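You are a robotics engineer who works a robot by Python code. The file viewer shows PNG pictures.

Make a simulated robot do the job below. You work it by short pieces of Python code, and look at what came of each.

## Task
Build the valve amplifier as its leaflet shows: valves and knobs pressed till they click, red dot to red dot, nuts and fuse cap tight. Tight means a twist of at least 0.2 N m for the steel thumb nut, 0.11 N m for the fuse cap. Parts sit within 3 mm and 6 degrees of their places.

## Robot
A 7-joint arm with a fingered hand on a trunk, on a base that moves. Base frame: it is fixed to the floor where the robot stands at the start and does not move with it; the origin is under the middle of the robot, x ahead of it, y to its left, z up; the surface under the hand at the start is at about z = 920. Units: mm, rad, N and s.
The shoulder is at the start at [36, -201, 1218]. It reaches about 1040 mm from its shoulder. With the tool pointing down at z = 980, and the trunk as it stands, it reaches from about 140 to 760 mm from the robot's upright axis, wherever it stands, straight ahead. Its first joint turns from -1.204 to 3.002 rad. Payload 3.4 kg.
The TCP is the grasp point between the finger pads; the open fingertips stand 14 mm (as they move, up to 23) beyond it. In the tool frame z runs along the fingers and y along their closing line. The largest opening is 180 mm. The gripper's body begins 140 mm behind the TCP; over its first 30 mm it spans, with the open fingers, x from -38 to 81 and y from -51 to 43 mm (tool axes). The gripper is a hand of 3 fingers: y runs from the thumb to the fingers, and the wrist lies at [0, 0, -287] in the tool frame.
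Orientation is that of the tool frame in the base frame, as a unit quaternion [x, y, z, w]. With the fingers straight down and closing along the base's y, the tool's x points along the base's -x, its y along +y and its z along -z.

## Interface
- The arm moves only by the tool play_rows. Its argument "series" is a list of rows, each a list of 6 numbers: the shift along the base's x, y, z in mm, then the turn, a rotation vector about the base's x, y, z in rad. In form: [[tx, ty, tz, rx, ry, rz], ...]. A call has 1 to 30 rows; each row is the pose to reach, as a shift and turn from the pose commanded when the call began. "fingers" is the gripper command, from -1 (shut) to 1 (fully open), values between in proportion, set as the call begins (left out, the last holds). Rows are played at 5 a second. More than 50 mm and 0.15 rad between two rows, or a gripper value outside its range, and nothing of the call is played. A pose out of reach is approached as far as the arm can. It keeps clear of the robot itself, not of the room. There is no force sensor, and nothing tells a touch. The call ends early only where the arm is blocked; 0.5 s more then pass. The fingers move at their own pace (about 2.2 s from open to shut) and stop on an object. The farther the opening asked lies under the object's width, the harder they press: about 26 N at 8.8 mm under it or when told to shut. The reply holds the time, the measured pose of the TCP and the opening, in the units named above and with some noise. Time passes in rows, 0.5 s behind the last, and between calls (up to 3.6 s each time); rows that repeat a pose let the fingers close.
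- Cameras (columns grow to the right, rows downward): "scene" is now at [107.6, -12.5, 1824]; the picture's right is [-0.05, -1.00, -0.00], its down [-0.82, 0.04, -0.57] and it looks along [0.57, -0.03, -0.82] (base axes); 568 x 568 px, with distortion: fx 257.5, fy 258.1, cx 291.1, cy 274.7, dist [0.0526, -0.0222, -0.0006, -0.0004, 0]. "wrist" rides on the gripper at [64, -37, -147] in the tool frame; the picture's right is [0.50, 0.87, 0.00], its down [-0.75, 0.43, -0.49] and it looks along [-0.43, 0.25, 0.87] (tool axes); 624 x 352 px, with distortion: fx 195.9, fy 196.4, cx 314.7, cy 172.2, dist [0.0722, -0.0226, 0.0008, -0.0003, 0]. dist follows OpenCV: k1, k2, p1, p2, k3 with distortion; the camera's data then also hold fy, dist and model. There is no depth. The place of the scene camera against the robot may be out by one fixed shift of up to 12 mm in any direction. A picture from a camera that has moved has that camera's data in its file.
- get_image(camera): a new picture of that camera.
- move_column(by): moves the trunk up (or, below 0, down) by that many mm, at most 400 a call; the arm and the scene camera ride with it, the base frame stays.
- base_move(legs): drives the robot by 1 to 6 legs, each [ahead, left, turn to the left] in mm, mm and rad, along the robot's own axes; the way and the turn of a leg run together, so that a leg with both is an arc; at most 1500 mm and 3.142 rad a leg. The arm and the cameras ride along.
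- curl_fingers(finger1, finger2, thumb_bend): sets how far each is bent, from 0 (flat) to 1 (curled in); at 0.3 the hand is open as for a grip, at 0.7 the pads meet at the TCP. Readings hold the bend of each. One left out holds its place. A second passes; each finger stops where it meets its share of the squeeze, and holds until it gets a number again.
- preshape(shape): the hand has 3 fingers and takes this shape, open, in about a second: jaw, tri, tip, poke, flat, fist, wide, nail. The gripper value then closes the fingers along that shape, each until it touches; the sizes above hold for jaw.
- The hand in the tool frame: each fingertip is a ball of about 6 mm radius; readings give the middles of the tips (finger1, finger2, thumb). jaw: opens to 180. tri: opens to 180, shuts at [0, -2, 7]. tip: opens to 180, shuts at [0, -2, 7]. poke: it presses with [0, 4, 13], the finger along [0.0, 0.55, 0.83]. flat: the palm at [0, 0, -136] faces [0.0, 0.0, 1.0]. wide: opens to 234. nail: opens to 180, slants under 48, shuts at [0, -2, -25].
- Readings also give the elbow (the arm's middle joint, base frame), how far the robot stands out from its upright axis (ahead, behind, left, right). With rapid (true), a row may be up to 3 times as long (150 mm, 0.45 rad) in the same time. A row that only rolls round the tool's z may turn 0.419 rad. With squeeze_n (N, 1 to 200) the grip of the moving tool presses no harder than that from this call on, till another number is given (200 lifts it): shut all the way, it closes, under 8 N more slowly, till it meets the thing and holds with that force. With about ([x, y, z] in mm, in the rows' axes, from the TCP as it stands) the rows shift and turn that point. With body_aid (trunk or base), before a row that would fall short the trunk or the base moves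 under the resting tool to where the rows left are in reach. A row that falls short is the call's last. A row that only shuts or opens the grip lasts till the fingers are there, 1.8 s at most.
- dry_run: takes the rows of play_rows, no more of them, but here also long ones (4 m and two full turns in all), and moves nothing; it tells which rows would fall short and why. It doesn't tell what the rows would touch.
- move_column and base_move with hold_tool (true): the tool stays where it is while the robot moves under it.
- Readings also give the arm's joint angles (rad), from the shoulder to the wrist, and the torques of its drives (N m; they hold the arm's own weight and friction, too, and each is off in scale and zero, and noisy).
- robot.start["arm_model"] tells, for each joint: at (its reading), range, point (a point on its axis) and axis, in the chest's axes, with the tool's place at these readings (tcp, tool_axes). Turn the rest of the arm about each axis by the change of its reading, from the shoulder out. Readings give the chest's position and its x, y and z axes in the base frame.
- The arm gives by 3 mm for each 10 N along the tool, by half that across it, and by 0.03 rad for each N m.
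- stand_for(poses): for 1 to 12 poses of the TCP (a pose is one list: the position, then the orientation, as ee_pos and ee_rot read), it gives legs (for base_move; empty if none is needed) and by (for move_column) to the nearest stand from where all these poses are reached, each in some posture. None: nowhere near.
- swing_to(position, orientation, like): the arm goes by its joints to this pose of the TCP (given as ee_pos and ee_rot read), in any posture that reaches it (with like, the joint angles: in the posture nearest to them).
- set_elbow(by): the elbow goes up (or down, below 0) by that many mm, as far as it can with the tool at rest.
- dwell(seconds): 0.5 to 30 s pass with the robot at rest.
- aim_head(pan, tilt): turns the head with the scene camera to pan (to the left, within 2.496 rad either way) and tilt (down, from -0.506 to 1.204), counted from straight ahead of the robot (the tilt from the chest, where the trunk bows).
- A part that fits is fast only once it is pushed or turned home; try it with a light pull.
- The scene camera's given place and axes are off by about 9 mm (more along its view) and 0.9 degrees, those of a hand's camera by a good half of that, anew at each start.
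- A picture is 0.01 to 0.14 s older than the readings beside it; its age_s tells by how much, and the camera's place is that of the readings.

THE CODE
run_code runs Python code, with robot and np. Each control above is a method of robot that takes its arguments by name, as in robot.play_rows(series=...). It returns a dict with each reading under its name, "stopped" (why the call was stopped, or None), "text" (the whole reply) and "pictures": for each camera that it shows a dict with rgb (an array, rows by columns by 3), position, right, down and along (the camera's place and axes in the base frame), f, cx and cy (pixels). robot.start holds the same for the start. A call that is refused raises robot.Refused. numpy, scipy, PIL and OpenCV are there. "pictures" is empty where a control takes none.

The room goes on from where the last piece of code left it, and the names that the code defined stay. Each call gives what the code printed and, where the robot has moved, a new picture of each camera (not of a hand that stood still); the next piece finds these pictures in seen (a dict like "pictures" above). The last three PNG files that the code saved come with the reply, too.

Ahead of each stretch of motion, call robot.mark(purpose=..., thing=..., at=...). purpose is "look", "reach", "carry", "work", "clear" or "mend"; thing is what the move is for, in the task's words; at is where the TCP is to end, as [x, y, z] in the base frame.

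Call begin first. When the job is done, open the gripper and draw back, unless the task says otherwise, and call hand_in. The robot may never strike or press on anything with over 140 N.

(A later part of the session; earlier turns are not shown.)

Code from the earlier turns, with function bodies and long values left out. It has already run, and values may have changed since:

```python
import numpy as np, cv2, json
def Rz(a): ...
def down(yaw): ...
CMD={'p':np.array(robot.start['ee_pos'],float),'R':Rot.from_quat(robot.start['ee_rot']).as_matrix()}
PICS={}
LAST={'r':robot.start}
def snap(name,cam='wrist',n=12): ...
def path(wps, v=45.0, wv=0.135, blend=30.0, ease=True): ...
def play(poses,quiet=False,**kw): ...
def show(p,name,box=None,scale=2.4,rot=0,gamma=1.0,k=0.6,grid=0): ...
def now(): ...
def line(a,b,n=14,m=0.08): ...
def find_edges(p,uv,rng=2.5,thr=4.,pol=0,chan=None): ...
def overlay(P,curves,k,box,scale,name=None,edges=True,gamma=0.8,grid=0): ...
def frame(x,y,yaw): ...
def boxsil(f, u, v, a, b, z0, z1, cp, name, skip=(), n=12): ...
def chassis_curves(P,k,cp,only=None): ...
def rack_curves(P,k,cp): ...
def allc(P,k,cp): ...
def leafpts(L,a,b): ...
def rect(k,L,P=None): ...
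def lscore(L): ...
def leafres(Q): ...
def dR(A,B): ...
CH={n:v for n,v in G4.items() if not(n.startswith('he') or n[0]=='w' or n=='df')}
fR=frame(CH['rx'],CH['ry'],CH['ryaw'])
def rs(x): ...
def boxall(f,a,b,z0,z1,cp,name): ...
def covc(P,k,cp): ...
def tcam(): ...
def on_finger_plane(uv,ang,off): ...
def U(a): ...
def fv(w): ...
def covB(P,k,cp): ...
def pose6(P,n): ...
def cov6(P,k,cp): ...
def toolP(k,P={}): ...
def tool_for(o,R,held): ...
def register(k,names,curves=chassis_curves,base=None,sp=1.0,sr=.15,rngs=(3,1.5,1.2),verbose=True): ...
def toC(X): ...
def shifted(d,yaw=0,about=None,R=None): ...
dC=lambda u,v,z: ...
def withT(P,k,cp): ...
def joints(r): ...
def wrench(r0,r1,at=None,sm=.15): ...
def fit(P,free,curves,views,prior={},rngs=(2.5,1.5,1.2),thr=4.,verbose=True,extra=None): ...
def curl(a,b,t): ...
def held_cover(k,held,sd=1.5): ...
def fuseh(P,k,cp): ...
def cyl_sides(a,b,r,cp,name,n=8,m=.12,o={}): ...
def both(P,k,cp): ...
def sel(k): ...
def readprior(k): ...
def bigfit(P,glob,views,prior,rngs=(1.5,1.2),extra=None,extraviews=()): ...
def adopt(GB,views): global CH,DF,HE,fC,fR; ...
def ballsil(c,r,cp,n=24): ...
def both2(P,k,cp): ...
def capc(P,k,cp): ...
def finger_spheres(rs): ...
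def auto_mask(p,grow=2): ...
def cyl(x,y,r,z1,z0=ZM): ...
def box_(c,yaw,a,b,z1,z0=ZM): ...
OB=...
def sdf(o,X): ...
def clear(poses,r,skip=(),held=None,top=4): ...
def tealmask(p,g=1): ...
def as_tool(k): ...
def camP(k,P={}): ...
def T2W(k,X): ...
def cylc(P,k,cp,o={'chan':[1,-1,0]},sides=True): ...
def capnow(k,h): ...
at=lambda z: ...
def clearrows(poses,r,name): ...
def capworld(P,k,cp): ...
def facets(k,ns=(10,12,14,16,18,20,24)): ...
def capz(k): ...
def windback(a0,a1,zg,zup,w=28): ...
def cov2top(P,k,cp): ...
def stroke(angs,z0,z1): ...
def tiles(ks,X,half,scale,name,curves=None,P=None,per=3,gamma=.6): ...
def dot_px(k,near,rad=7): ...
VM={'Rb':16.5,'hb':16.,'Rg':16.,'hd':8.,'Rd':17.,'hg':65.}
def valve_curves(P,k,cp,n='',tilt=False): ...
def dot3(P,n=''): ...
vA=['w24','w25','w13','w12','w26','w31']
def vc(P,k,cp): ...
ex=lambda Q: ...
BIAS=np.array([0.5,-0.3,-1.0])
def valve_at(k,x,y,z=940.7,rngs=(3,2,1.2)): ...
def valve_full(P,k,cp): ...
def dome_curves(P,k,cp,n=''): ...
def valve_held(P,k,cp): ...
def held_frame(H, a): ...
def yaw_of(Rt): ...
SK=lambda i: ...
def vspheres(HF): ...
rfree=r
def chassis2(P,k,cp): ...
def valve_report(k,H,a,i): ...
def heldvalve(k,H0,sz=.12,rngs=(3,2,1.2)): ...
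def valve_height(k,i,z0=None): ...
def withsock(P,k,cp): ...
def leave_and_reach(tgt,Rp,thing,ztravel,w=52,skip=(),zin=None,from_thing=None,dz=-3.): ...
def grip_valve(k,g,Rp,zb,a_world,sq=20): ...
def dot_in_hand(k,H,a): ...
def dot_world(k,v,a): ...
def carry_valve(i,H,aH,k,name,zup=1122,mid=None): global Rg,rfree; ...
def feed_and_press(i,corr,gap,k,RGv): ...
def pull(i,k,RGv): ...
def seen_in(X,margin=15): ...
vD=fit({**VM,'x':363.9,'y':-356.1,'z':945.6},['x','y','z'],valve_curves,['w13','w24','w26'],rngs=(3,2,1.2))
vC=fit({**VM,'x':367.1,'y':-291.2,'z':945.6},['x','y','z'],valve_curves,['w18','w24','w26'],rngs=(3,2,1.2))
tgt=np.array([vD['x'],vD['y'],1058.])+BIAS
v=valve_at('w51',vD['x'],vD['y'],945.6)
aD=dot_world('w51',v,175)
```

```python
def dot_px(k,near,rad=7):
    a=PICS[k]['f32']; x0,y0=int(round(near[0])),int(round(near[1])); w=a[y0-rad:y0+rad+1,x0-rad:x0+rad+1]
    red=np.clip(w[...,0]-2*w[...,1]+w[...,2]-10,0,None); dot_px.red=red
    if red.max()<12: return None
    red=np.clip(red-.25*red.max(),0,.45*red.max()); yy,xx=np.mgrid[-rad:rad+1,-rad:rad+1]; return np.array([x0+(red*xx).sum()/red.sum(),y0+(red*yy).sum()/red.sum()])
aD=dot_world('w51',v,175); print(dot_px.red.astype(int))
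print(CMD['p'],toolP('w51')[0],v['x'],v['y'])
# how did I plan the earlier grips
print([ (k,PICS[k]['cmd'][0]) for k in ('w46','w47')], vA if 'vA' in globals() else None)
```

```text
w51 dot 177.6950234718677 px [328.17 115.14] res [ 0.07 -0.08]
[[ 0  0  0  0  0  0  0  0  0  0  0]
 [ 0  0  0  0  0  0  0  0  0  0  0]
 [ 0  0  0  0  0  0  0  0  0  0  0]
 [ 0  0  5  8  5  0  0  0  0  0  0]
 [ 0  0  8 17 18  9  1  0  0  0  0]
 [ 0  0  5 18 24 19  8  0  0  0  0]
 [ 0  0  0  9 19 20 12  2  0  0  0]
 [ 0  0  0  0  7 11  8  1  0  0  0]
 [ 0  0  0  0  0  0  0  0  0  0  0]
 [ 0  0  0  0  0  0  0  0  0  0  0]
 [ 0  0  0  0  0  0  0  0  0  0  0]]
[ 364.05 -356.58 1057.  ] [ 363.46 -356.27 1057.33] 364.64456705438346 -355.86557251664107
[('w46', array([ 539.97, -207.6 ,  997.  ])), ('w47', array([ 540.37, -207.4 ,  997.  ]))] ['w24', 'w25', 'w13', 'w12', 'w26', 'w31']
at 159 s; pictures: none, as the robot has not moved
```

```python
g=np.r_[CMD['p'][:2]+[0.6,-1.1],945.6+57-1]; Rp=down(5)
ps=path([(g+[0,0,4],Rp)],v=30)+[(g,Rp)]
print(clear(ps,32,skip=('bigD',)))
robot.mark(purpose='reach',thing='big valve',at=g.tolist())
play(ps,quiet=True)
H,aH=grip_valve('w52',g,Rp,945.6,177.4)
overlay({**H,'a':aH},lambda P,k,cp:{**valve_held(P,k,cp),'dot':dot3(P)[None]},'w52T',(280,100,370,210),9,'a.png')
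```

```text
clear [('shieldC', (15.1, 3)), ('bigC', (24.5, 1)), ('rack', (43.0, 3)), ('knobB', (52.1, 3))]
15.1
t 163.1 stop None tcp [ 363.85 -355.09 1002.23] dp [-0.8   2.59  0.63] drot [-0.26 -0.11  0.24] w 27.7 bend [0.65, 0.64, 0.64]
   tips [[16.2, 9.7, 6.8], [-16.3, 10.0, 7.1], [0.0, -17.5, 5.3]] q [1.936, 1.487, -1.723, 2.108, -1.471, 1.702, 2.105] tau [11.04, -5.39, 9.8, -0.73, 0.84, -0.1, -0.11] roll [0.873, -5.061]
n 96 mad px 0.55 x=0.65(0.11) y=-1.15(0.12) z=-56.46(0.12) rx=-1.70(0.09) ry=-0.03(0.09)
dot in hand 169.04085370364098 expected 172.1616961858881 res [ 0.03 -0.03]
at 163 s; pictures: scene, wrist, a.png
```

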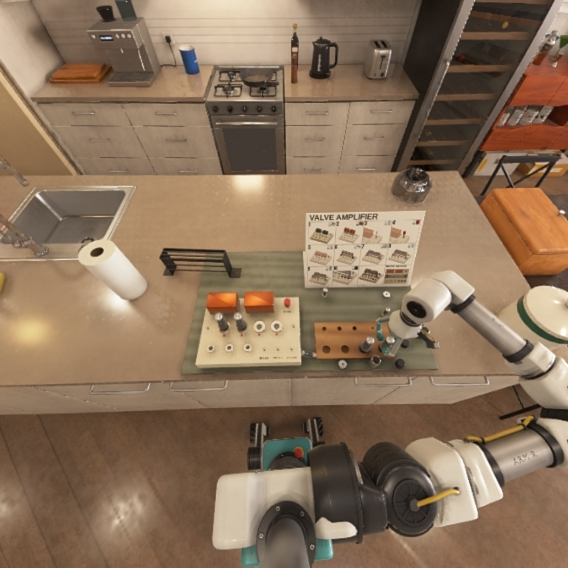

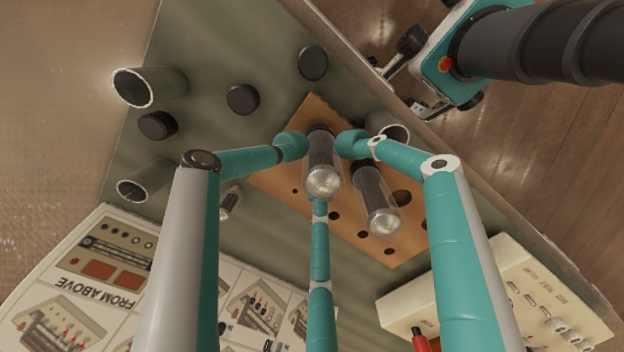

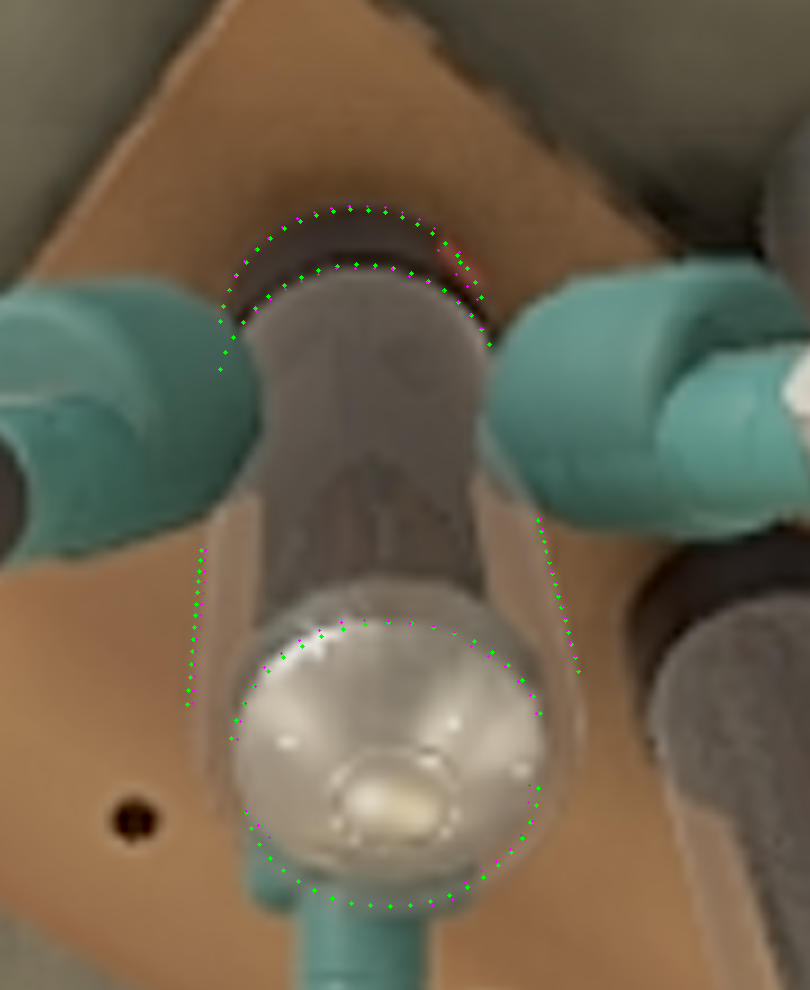

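```python
aH=170.3
carry_valve(3,H,aH,'w53','bigD')
RGv=['sh4','so4','d3','d4','th','cF','cR']
register('w53',RGv,curves=chassis2,sp=.7,sr=.12)
H,b,R=valve_report('w53',H,aH,3); print(dot_in_hand('w53',H,aH))
overlay({**H,'a':aH},lambda P,k,cp:{**valve_held(P,k,cp),'dot':dot3(P)[None]},'w53T',(280,100,370,210),9,'a.png')
```

```text
[ 454.15   64.68 1061.79] 6.876553624766927
clear [('chassis', (13.4, 16)), ('bigC', (18.9, 5)), ('v2', (20.4, 19)), ('mat', (26.2, 0)), ('cover2', (31.7, 19))]
t 167.3 stop None tcp [ 453.97   65.21 1063.51] dp [-0.68  0.83  2.72] drot [ 0.09  0.09 -0.11] w 27.7 bend [0.65, 0.65, 0.64]
   tips [[16.2, 9.7, 6.8], [-16.3, 10.0, 7.1], [0.0, -17.5, 5.3]] q [1.983, 0.321, -1.724, 1.644, -1.216, 1.487, 2.74] tau [22.73, 0.72, 10.61, -2.36, 0.88, -0.19, -0.04] roll [0.698, -5.76]
n 107 mad px 0.21 w53_0=0.80(0.15) w53_1=0.47(0.14) w53_2=-1.80(0.13) w53_3=0.06(0.07) w53_4=-0.13(0.09) w53_5=-0.16(0.03)
n 98 mad px 0.52 x=0.50(0.10) y=-0.50(0.12) z=-56.37(0.12) rx=-1.43(0.09) ry=0.08(0.09)
tcp [ 454.77   65.68 1061.7 ] true-cmd [0.12 1.3  0.91] | base-socket [ 0.43  1.76 13.63] spigot end [0.41 1.84 2.93] lean [ 0.11 -0.4 ] dot 176.9031353984818
dot in hand 171.03852425402846 expected 170.3 res [ 0.39 -0.48]
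170.66926212701424
at 167 s; pictures: scene, wrist, a.png
```

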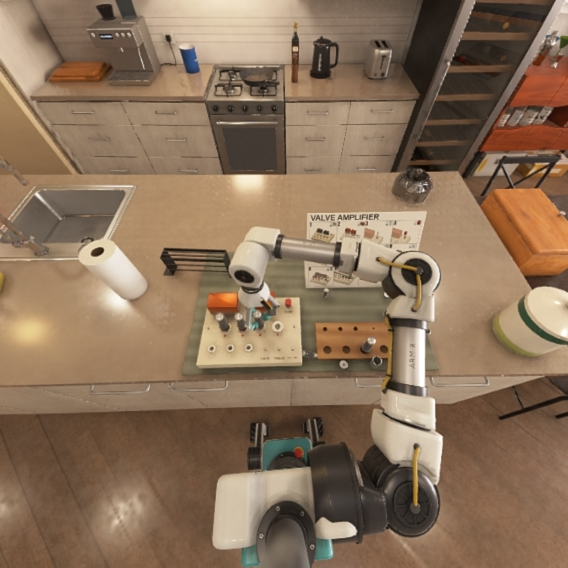

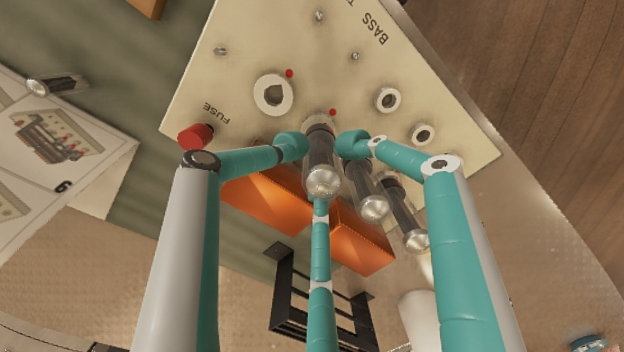

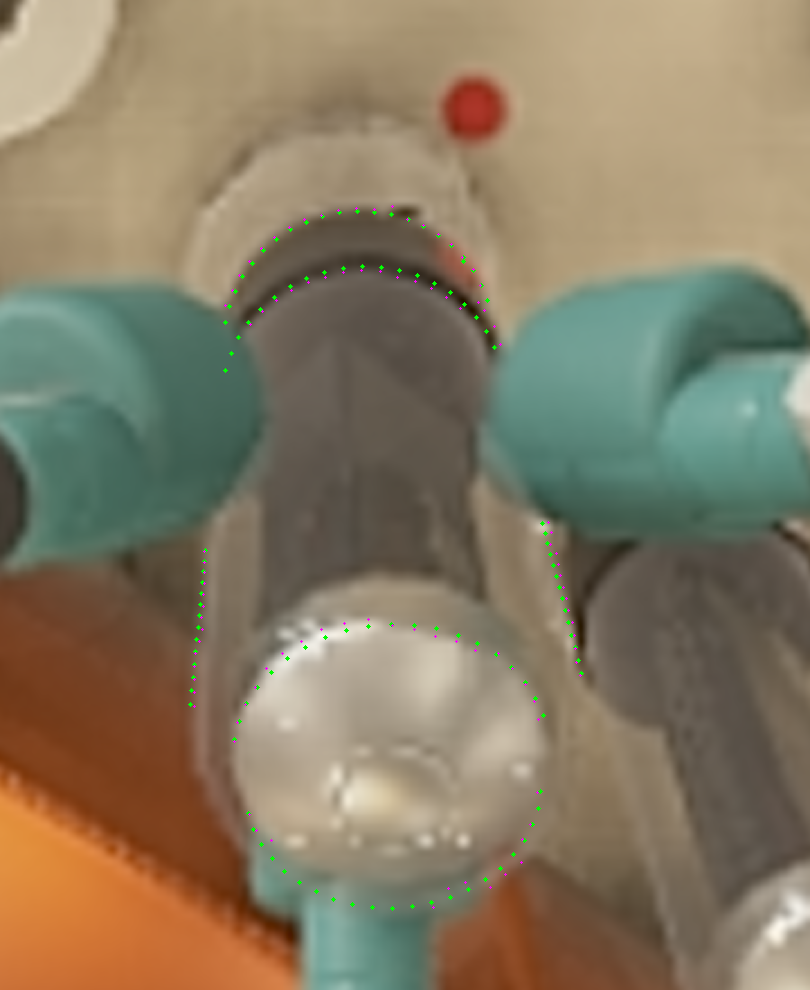

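```python
def feed_and_press(i,corr,gap,k,RGv):
    g=CMD['p']+np.r_[corr,0]; Rg=CMD['R']
    robot.mark(purpose='work',thing='big valve',at=(g-[0,0,gap+11]).tolist())
    r=play([(g-[0,0,z],Rg) for z in (1,gap,gap+4,gap+8,gap+10)]); F=wrench(rfree,r,SK(i))[0]; print('F',F)
    auto_mask(snap(k+'a',n=12)); register(k+'a',RGv,curves=chassis2,sp=.7,sr=.12); q=valve_height(k+'a',i,6); hgt=q['z']-CH['zs']
    if hgt>8.0 or F[2]>12: print('not entered'); return False
    r=play([(g-[0,0,gap+z],Rg) for z in (14,18,22,26,26)],fingers=-1,squeeze_n=30); F=wrench(rfree,r,SK(i))[0]; print('F',F)
    auto_mask(snap(k+'b',n=12)); register(k+'b',RGv,curves=chassis2,sp=.7,sr=.12); q=valve_height(k+'b',i,1); return q['z']-CH['zs']<1.3
if feed_and_press(3,[0,-1.3],3,'w54',RGv): pull(3,'w54',RGv)
```

```text
t 168.5 stop None tcp [ 454.82   66.24 1053.38] dp [0.17 3.16 5.59] drot [ 0.33  0.03 -0.1 ] w 27.2 bend [0.65, 0.65, 0.64]
   tips [[15.2, 10.2, 6.7], [-16.0, 10.9, 6.5], [0.3, -16.5, 6.4]] q [1.972, 0.323, -1.731, 1.651, -1.229, 1.475, 2.744] tau [19.51, -1.03, 8.0, -1.64, 0.53, -0.35, -0.04] roll [0.698, -5.76]
F [ 0.22 -0.79  7.7   0.03 -0.    0.  ]
n 107 mad px 0.27 w54a_0=-0.53(0.14) w54a_1=-1.46(0.13) w54a_2=0.26(0.13) w54a_3=-0.09(0.07) w54a_4=-0.13(0.09) w54a_5=-0.16(0.03)
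w54a base above socket 6.98 lean -0.4 -0.2 tcp z 1053.6 {'bot': -0.17, 'gl': 0.38, 'gsL': 0.3, 'gsR': 0.25, 'dome': -0.25, 'domef': -0.08}
t 169.7 stop None tcp [ 453.95   64.74 1046.9 ] dp [-0.7   1.66 15.12] drot [ 0.59 -0.16 -0.25] w 29.7 bend [0.65, 0.65, 0.63]
   tips [[14.8, 9.4, 5.9], [-16.0, 10.9, 6.5], [-0.3, -16.9, 5.5]] q [1.958, 0.325, -1.737, 1.658, -1.243, 1.459, 2.747] tau [11.34, -3.44, 0.98, 0.78, -0.38, -0.6, -0.05] roll [0.698, -5.76]
F [ 0.82 -2.22 27.5   0.03  0.   -0.01]
n 107 mad px 0.24 w54b_0=-0.02(0.12) w54b_1=-0.16(0.12) w54b_2=-1.15(0.12) w54b_3=-0.03(0.07) w54b_4=-0.15(0.09) w54b_5=-0.08(0.03)
w54b base above socket 0.78 lean -0.6 -0.2 tcp z 1045.8 {'bot': -0.16, 'gl': 0.4, 'gsL': 0.27, 'gsR': -0.18, 'dome': -0.3, 'domef': -0.18}
t 170.9 stop None tcp [ 453.18   64.96 1047.76] dp [-1.47  1.88 -0.49] drot [ 0.26  0.09 -0.12] w 28.9 bend [0.65, 0.65, 0.63]
   tips [[15.2, 9.8, 7.2], [-16.0, 10.9, 6.5], [-0.3, -16.9, 5.5]] q [1.965, 0.326, -1.733, 1.662, -1.237, 1.468, 2.749] tau [24.59, 1.45, 12.13, -2.43, 1.47, -0.01, -0.01] roll [0.698, -5.76]
pull [ 0.97  0.43 -4.71 -0.02 -0.    0.02]
n 105 mad px 0.28 w54c_0=0.72(0.13) w54c_1=-0.32(0.12) w54c_2=-0.00(0.12) w54c_3=-0.03(0.07) w54c_4=-0.09(0.09) w54c_5=-0.14(0.03)
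w54c base above socket 0.48 lean -0.3 -0.1 tcp z 1047.8 {'bot': -0.21, 'gl': 0.42, 'gsL': 0.15, 'gsR': -0.1, 'dome': -0.3, 'domef': -0.01}
at 171 s; pictures: scene, wrist
```

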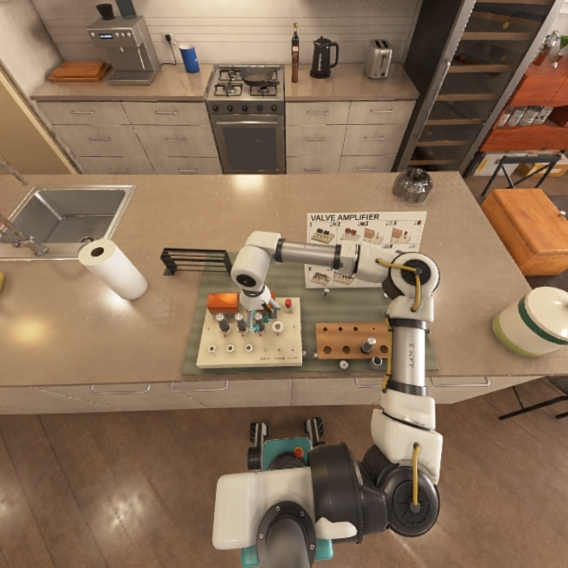

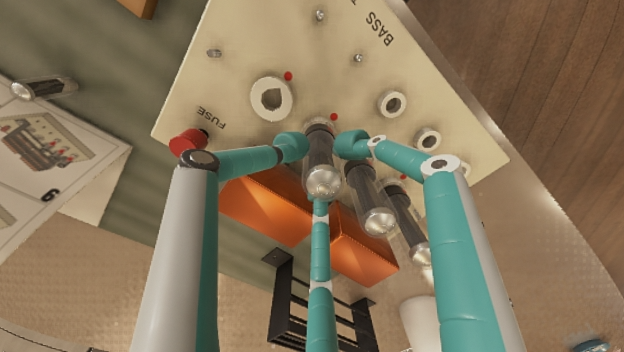

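```python
OB['v3']=cyl(*SK(3)[:2],16.2,1083)
g=np.array([vC['x']+.9,vC['y']-1.0,945.6+57-1]); Rp=down(5)
r=leave_and_reach(g,Rp,'big valve',1110,w=52,skip=('v3','sock3'),zin=1072,from_thing='big valve',dz=-1.5)
auto_mask(snap('w55',n=20))
register('w55',['h1','h2','h3','H1','H2','rB','rR','rL','rF'],curves=both2,sp=.7,sr=.12)
v=valve_at('w55',vC['x'],vC['y'],945.6); aC=dot_world('w55',v,177); print(toolP('w55')[0])
overlay({**v,'a':aC},lambda P,k,cp:{**valve_curves(P,k,cp),'dot':dot3(P)[None]},'w55',(280,100,370,210),9,'a.png')
```

```text
clear [('bigC', (8.5, 17)), ('cover2', (16.1, 0)), ('shieldC', (17.4, 17)), ('v2', (20.3, 2))]
t 175.2 stop None tcp [ 368.16 -291.93 1004.58] dp [0.32 0.16 2.98] drot [-0.26  0.02  0.29] w 53.4 bend [0.58, 0.58, 0.58]
   tips [[27.8, 16.1, 7.3], [-28.1, 16.9, 6.9], [0.8, -31.7, 6.8]] q [2.028, 1.328, -1.834, 2.162, -1.424, 1.634, 2.304] tau [12.04, -6.0, 9.48, -1.04, 0.71, -0.17, -0.13] roll [0.698, -5.236]
n 117 mad px 0.20 w55_0=-0.46(0.16) w55_1=0.54(0.14) w55_2=-0.80(0.14) w55_3=-0.06(0.07) w55_4=0.04(0.08) w55_5=-0.02(0.06)
n 89 mad px 0.30 x=367.32(0.07) y=-291.07(0.07)
w55 dot 178.43501846662377 px [331.23 127.48] res [ 0.14 -0.19]
[ 367.7  -291.39 1003.78]
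at 175 s; pictures: scene, wrist, a.png
```

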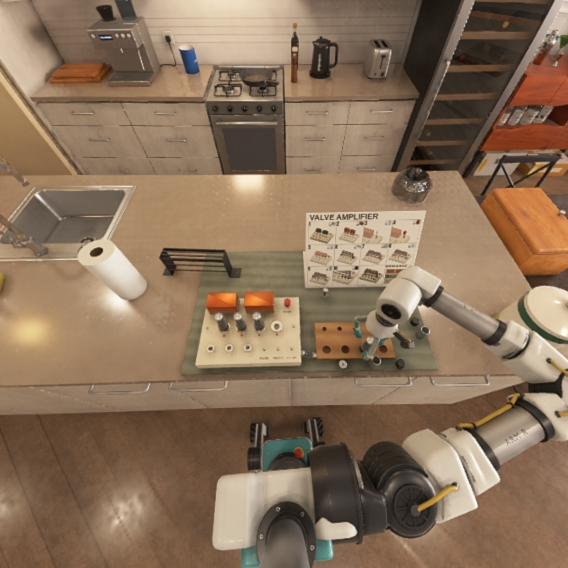

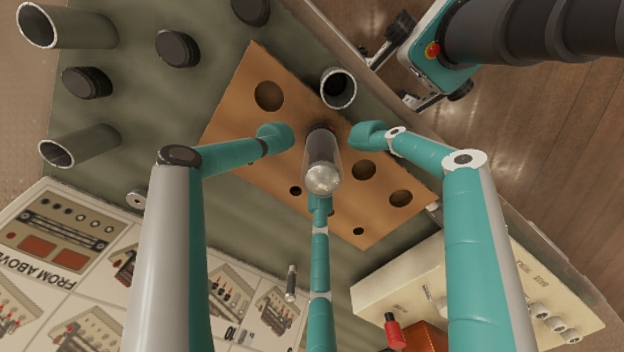

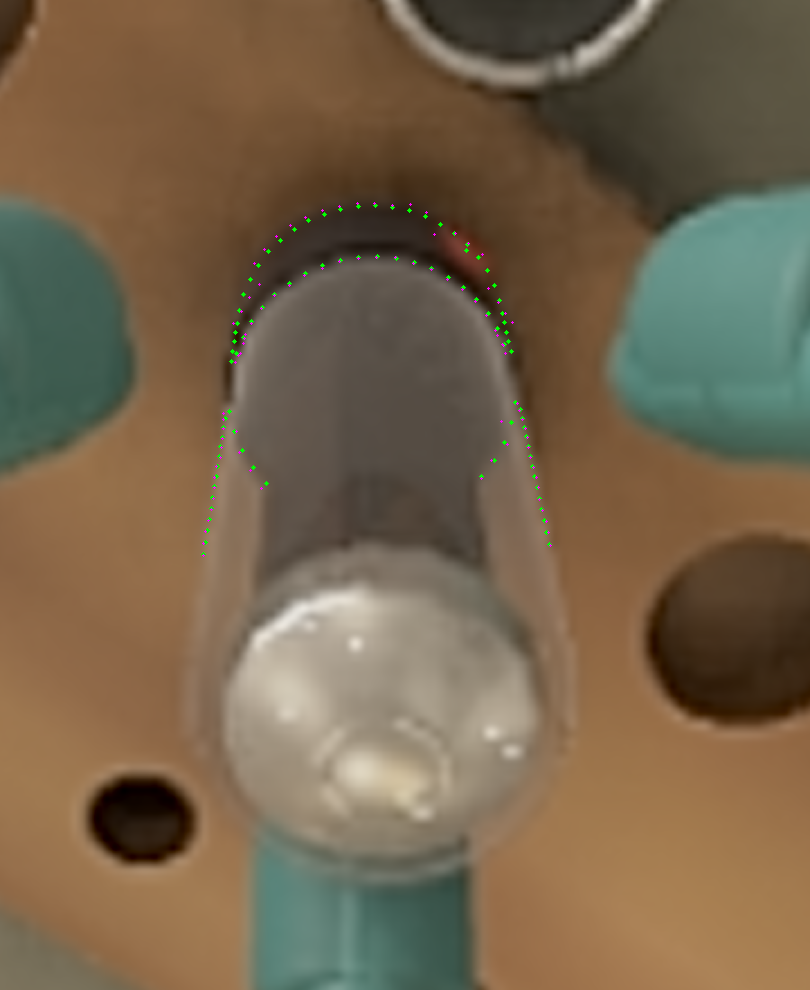

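```python
g=CMD['p']+[0,-.6,0]
H,aH=grip_valve('w56',g,Rp,945.6,177.6)
carry_valve(4,H,aH,'w57','bigC',zup=1092)
RGv=['th','to','cF','cR','d4','d3']
register('w57',RGv,curves=chassis2,sp=.7,sr=.12)
H,b,R=valve_report('w57',H,aH,4); print(dot_in_hand('w57',H,aH))
overlay({**H,'a':aH},lambda P,k,cp:{**valve_held(P,k,cp),'dot':dot3(P)[None]},'w57T',(280,100,370,210),9,'a.png')
```

```text
t 178.3 stop None tcp [ 368.25 -292.   1003.64] dp [0.42 0.69 2.04] drot [-0.27 -0.04  0.25] w 26.5 bend [0.65, 0.64, 0.64]
   tips [[16.6, 9.3, 7.0], [-17.1, 10.7, 7.0], [0.3, -18.3, 6.0]] q [2.026, 1.333, -1.834, 2.162, -1.426, 1.635, 2.299] tau [12.99, -6.69, 9.48, -1.21, 0.85, -0.15, -0.07] roll [0.698, -5.236]
n 100 mad px 0.34 x=1.00(0.11) y=-0.46(0.12) z=-57.64(0.12) rx=-1.42(0.09) ry=0.02(0.09)
dot in hand 167.55012373664513 expected 172.35382555357754 res [ 0.17 -0.18]
[ 450.9     4.22 1062.98] 9.62493097770402
clear [('chassis', (13.4, 11)), ('v3', (19.4, 10)), ('shieldC', (20.8, 0)), ('mat', (25.9, 0)), ('sock3', (32.2, 14))]
t 181.4 stop None tcp [ 451.91    1.71 1062.96] dp [ 0.52 -2.21  0.98] drot [ 0.04 -0.03 -0.07] w 27.0 bend [0.65, 0.64, 0.64]
   tips [[15.4, 9.6, 7.7], [-17.1, 10.7, 7.0], [0.3, -18.3, 6.0]] q [2.005, 0.478, -1.74, 1.758, -1.223, 1.503, 2.644] tau [22.0, -0.47, 10.17, -2.34, 0.86, -0.11, -0.08] roll [0.349, -5.585]
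n 65 mad px 0.24 w57_0=-0.80(0.19) w57_1=0.66(0.17) w57_2=-1.41(0.25) w57_3=0.06(0.10) w57_4=0.03(0.11) w57_5=0.05(0.04)
n 92 mad px 0.54 x=1.21(0.11) y=0.24(0.13) z=-57.63(0.12) rx=-0.67(0.10) ry=0.29(0.09)
tcp [ 451.11    2.37 1061.55] true-cmd [-0.28 -1.55 -0.43] | base-socket [ 0.3  -1.01 12.23] spigot end [ 0.23 -0.86  1.53] lean [ 0.39 -0.8 ] dot 177.166682099074
dot in hand 169.95702978902736 expected 167.55012373664513 res [ 0.33 -0.38]
168.75357676283625
at 181 s; pictures: scene, wrist, a.png
```

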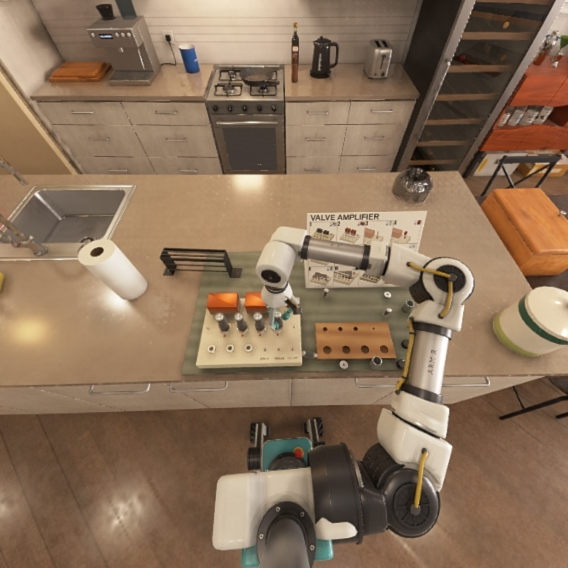

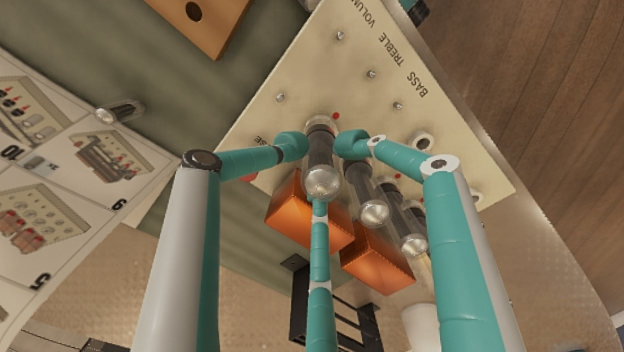

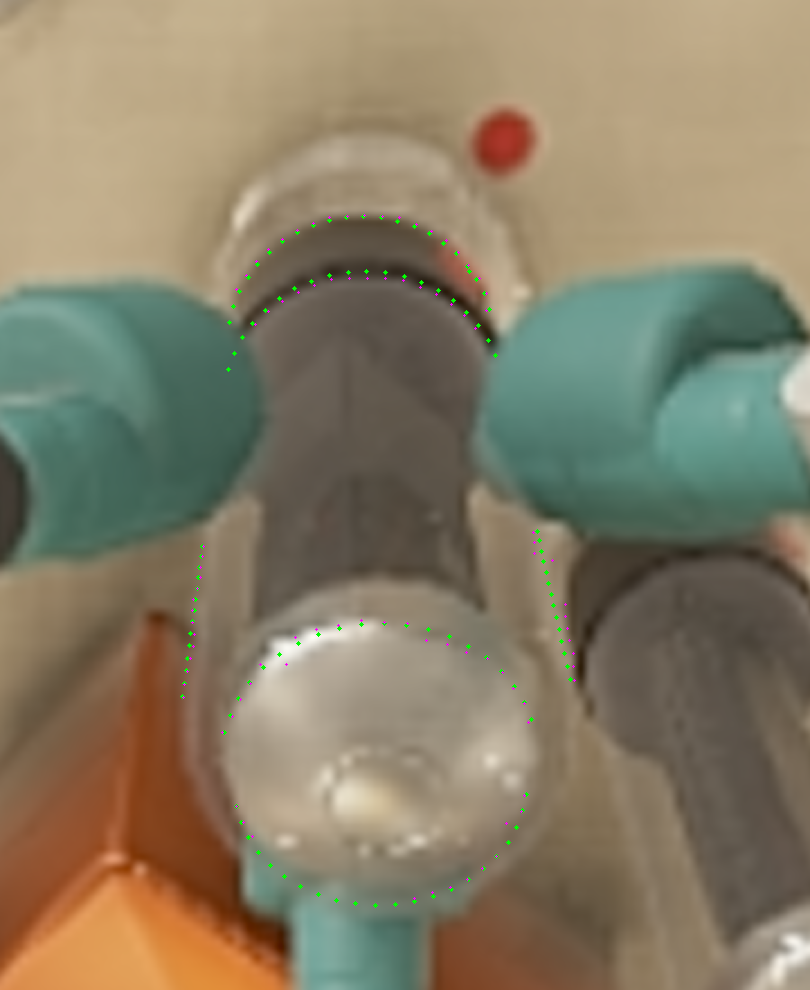

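```python
keepR=CMD['R'].copy()
def feed_and_press(i,corr,gap,k,RGv,dyaw=0):
    g=CMD['p']+np.r_[corr,0]; Rg=Rz(dyaw)@CMD['R']
    robot.mark(purpose='work',thing='big valve',at=(g-[0,0,gap+11]).tolist())
    r=play([(g-[0,0,z],Rg) for z in (.5,gap,gap+4,gap+8,gap+9)]); F=wrench(rfree,r,SK(i))[0]; print('F',F)
    auto_mask(snap(k+'a',n=12)); register(k+'a',RGv,curves=chassis2,sp=.7,sr=.12); q=valve_height(k+'a',i,6); hgt=q['z']-CH['zs']
    if hgt>8.0 or F[2]>12: print('not entered'); return False
    r=play([(g-[0,0,gap+z],Rg) for z in (13,17,21,25,25)],fingers=-1,squeeze_n=30); F=wrench(rfree,r,SK(i))[0]; print('F',F)
    auto_mask(snap(k+'b',n=12)); register(k+'b',RGv,curves=chassis2,sp=.7,sr=.12); q=valve_height(k+'b',i,1); return q['z']-CH['zs']<1.3
if feed_and_press(4,[0.1,0.1],2,'w58',RGv,-1.5): pull(4,'w58',RGv)
```

```text
t 182.9 stop None tcp [ 449.2     5.65 1055.19] dp [-2.3   1.63  4.21] drot [-0.01 -0.01 -0.  ] w 27.1 bend [0.65, 0.65, 0.64]
   tips [[15.9, 8.8, 7.0], [-16.0, 10.0, 5.5], [0.1, -17.5, 5.8]] q [1.997, 0.469, -1.749, 1.761, -1.234, 1.489, 2.679] tau [19.04, -1.95, 8.25, -1.84, 0.74, -0.3, -0.07] roll [0.349, -5.76]
F [ 0.42 -0.88  6.19  0.02 -0.02  0.01]
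n 74 mad px 0.23 w58a_0=0.91(0.18) w58a_1=-0.34(0.13) w58a_2=-1.03(0.24) w58a_3=0.13(0.07) w58a_4=-0.07(0.10) w58a_5=-0.06(0.04)
w58a base above socket 7.89 lean 0.5 -0.7 tcp z 1054.2 {'bot': -0.17, 'gl': 0.45, 'gsL': 0.21, 'gsR': -0.17, 'dome': -0.1, 'domef': -0.2}
t 184.1 stop None tcp [ 450.77    4.67 1046.24] dp [-0.72  0.65 11.26] drot [ 0.31 -0.28 -0.09] w 29.1 bend [0.65, 0.65, 0.64]
   tips [[15.7, 9.3, 5.3], [-16.0, 10.0, 5.5], [0.2, -17.1, 4.4]] q [1.983, 0.473, -1.754, 1.766, -1.251, 1.471, 2.681] tau [12.11, -2.87, 2.79, 0.31, 0.12, -0.44, -0.12] roll [0.349, -5.585]
F [ 1.13 -1.82 22.07 -0.   -0.02 -0.04]
n 76 mad px 0.21 w58b_0=-0.22(0.16) w58b_1=0.50(0.11) w58b_2=-1.11(0.23) w58b_3=0.15(0.06) w58b_4=0.01(0.10) w58b_5=0.01(0.03)
w58b base above socket 0.52 lean -0.6 -0.5 tcp z 1045.1 {'bot': -0.04, 'gl': 0.49, 'gsL': 0.48, 'gsR': -0.07, 'dome': -0.2, 'domef': 0.19}
t 185.0 stop None tcp [ 451.19    3.73 1048.49] dp [-0.3  -0.29  0.86] drot [0.05 0.14 0.04] w 28.4 bend [0.65, 0.65, 0.64]
   tips [[14.9, 9.4, 7.0], [-16.0, 10.0, 5.5], [0.2, -17.1, 4.4]] q [1.984, 0.471, -1.752, 1.763, -1.243, 1.482, 2.679] tau [23.45, -0.13, 11.39, -2.59, 0.78, -0.17, -0.03] roll [0.349, -5.585]
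pull [-0.62  0.07 -2.92  0.01  0.04  0.05]
n 80 mad px 0.25 w58c_0=-0.02(0.17) w58c_1=1.20(0.11) w58c_2=-1.76(0.23) w58c_3=0.18(0.06) w58c_4=-0.07(0.10) w58c_5=-0.08(0.04)
w58c base above socket 1.32 lean -0.3 -0.4 tcp z 1046.7 {'bot': -0.07, 'gl': 0.56, 'gsL': 0.49, 'gsR': -0.04, 'dome': -0.3, 'domef': 0.1}
at 185 s; pictures: scene, wrist
```

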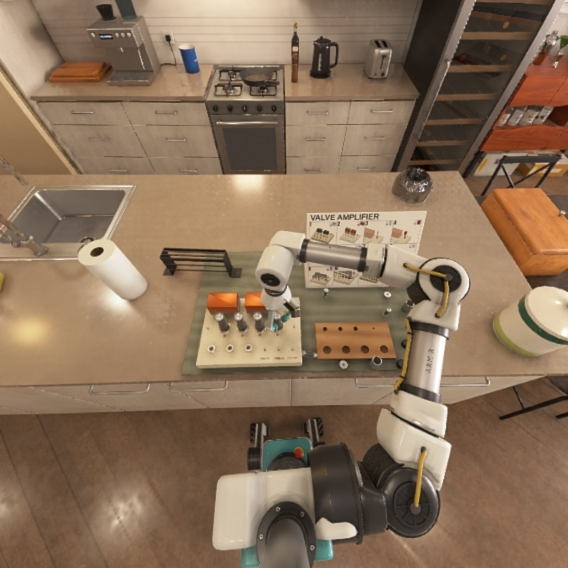

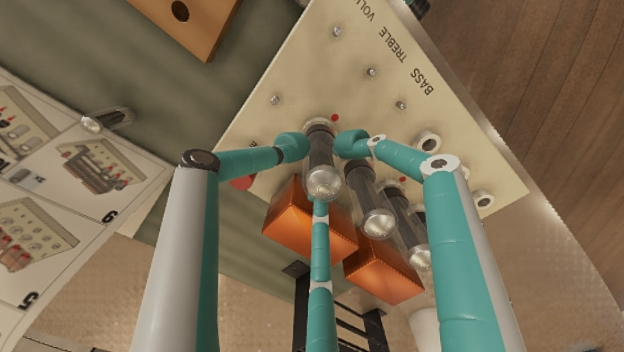

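```python
g=CMD['p'].copy(); Rg=CMD['R']
r=play([(g+[0,0,3],Rg)]*2); print('pull',wrench(rfree,r,SK(4))[0])
auto_mask(snap('w58d',n=16)); register('w58d',RGv,curves=chassis2,sp=.7,sr=.12); valve_height('w58d',4,1)
tiles(['w58b','w58c','w58d'],SK(4)+[0,0,10],30,7,'a.png')
```

```text
t 185.5 stop None tcp [ 452.12    3.86 1047.7 ] dp [ 0.63 -0.16 -2.93] drot [0.03 0.21 0.02] w 28.0 bend [0.65, 0.65, 0.64]
   tips [[14.9, 9.4, 7.0], [-15.7, 9.2, 7.4], [0.2, -17.1, 4.4]] q [1.986, 0.475, -1.751, 1.765, -1.243, 1.482, 2.679] tau [26.52, 0.92, 14.17, -3.73, 1.27, 0.27, -0.07] roll [0.349, -5.585]
pull [ -0.47   1.44 -11.66   0.     0.01   0.01]
n 80 mad px 0.30 w58d_0=-0.62(0.17) w58d_1=0.85(0.11) w58d_2=-0.59(0.23) w58d_3=0.21(0.06) w58d_4=-0.03(0.10) w58d_5=-0.05(0.04)
w58d base above socket 1.53 lean -0.1 -0.2 tcp z 1047.1 {'bot': -0.17, 'gl': 0.59, 'gsL': 0.53, 'gsR': -0.14, 'dome': -0.32, 'domef': -0.07}
at 186 s; pictures: scene, wrist, a.png
```

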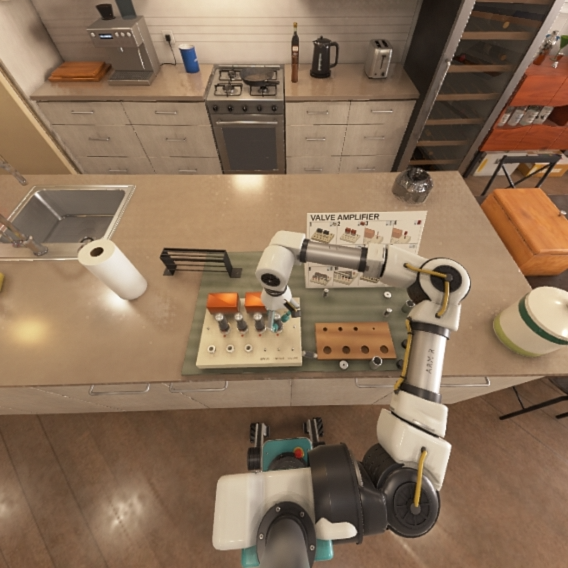

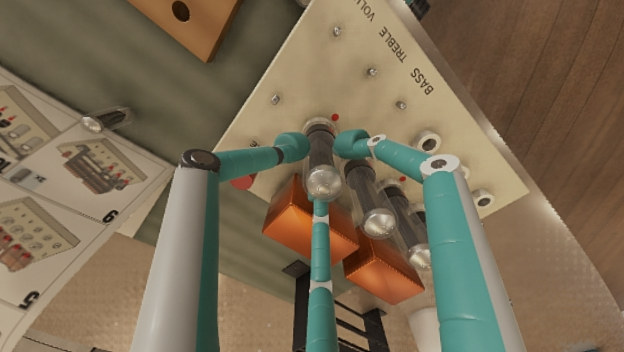

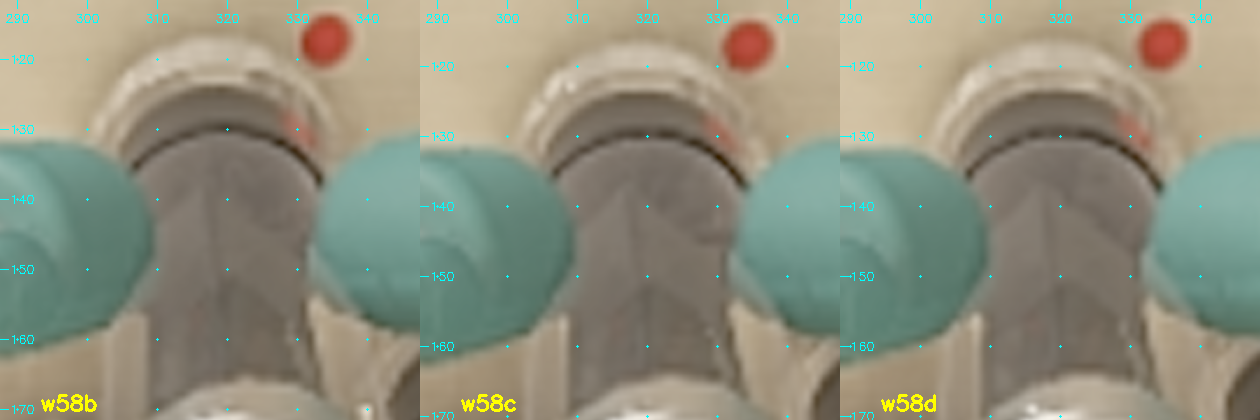

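```python
OB['v4']=cyl(*SK(4)[:2],16.2,1083)
print(seen_in([720,170,1000])); print(seen_in([725,450,1000]))
show(PICS['s51'],'a.png',(150,235,255,295),12,gamma=.6,grid=10)
```

```text
[('w0', 632, [384, 257], False, False), ('s0', 1039, [231, 263], False, False), ('s1', 1042, [231, 263], False, False), ('s2', 1040, [231, 263], False, False), ('s3', 1036, [232, 263], False, False), ('s4', 1035, [232, 263], False, False), ('s4b', 1035, [232, 263], False, False), ('w5', 284, [43, 99], False, True), ('s7', 1035, [232, 263], False, False), ('s8', 1036, [232, 263], False, False), ('w12', 604, [66, 331], False, True), ('w14', 334, [113, 124], False, True), ('w15', 328, [107, 132], False, True), ('w16', 298, [60, 149], False, True), ('s20', 1040, [232, 263], False, False), ('w30', 357, [100, 234], False, True), ('w31', 385, [401, 302], False, True), ('w33', 386, [408, 302], False, True), ('w35', 385, [410, 303], False, True), ('w36', 385, [411, 304], False, True), ('w37', 389, [309, 314], True, False), ('w38', 348, [442, 303], True, False), ('w39', 346, [439, 304], True, False), ('w40', 343, [87, 165], False, True), ('w41', 339, [83, 167], False, True), ('w42', 336, [82, 170], False, True), ('w43', 334, [78, 171], False, True), ('w44', 332, [74, 173], False, True), ('w45', 333, [76, 172], False, True), ('w48', 393, [244, 267], False, True), ('w49a', 390, [244, 269], False, True), ('w49b', 388, [243, 271], False, True), ('w50b', 385, [241, 274], False, True), ('w50c', 386, [241, 274], False, True), ('s51', 1053, [232, 264], False, False), ('w53', 412, [274, 282], False, True), ('w54a', 409, [274, 286], False, True), ('w54b', 406, [273, 290], False, True), ('w54c', 407, [273, 290], False, True), ('w57', 442, [293, 294], False, True), ('w58a', 438, [296, 298], False, True), ('w58b',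 435, [296, 302], False, True), ('w58c', 434, [296, 303], False, True), ('w58d', 434, [296, 303], False, True)]
[('w0', 842, [456, 291], False, False), ('s0', 1126, [157, 266], False, False), ('s1', 1130, [157, 266], False, False), ('s2', 1128, [157, 266], False, False), ('s3', 1123, [158, 266], False, False), ('s4', 1121, [158, 266], False, False), ('s4b', 1121, [158, 266], False, False), ('w7', 436, [117, 207], True, True), ('s7', 1121, [158, 266], False, False), ('w8', 426, [113, 217], True, True), ('s8', 1122, [158, 266], False, False), ('w8x', 426, [113, 216], False, False), ('w7_', 436, [117, 207], True, True), ('w8x_', 426, [113, 216], False, False), ('w9', 424, [106, 221], True, True), ('w10', 403, [72, 245], False, True), ('w11', 402, [67, 247], False, True), ('w14', 535, [111, 261], True, True), ('w15', 533, [107, 271], True, True), ('w16', 515, [79, 300], False, True), ('s20', 1127, [158, 266], False, False), ('w30', 601, [108, 333], False, True), ('w33', 600, [554, 336], False, True), ('w40', 484, [203, 296], True, True), ('w41', 480, [202, 299], True, True), ('w42', 480, [202, 301], True, True), ('w43', 478, [201, 303], True, True), ('w44', 477, [200, 305], True, True), ('w45', 477, [200, 306], True, True), ('w48', 541, [361, 313], False, True), ('w49a', 540, [362, 315], False, True), ('w49b', 538, [361, 318], False, True), ('w50b', 536, [361, 320], False, True), ('w50c', 536, [361, 321], False, True), ('s51', 1140, [159, 266], False, False), ('w53', 582, [382, 327], False, True), ('w54a', 580, [383, 331], False, True), ('w54b', 579, [384, 334], False, True), ('w54c', 579, [384, 335], False, True)]
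at 186 s; pictures: a.png
```

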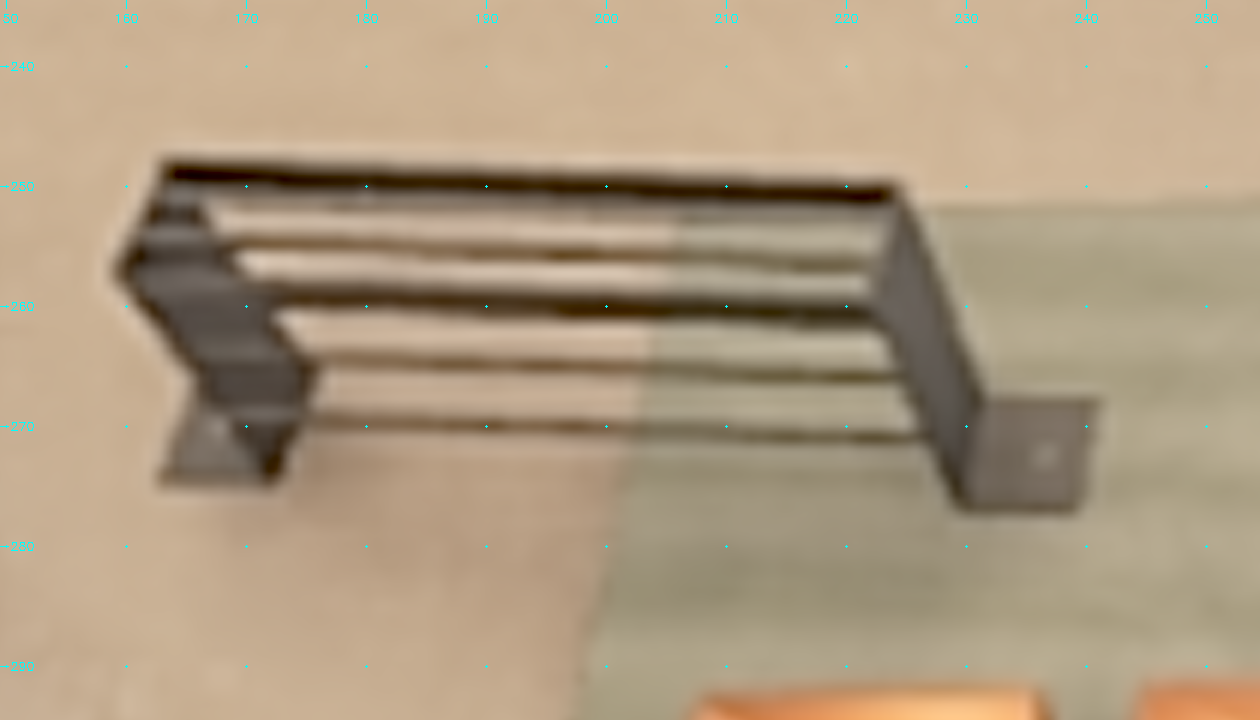

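```python
show(PICS['w14'],'a.png',(0,90,200,330),5,gamma=.55,grid=20)
show(PICS['w40'],'b.png',(0,120,240,352),5,gamma=.55,grid=20)
show(PICS['w49a'],'c.png',(220,215,380,352),8,gamma=.55,grid=20)
```

```text
at 186 s; pictures: a.png, b.png, c.png
```

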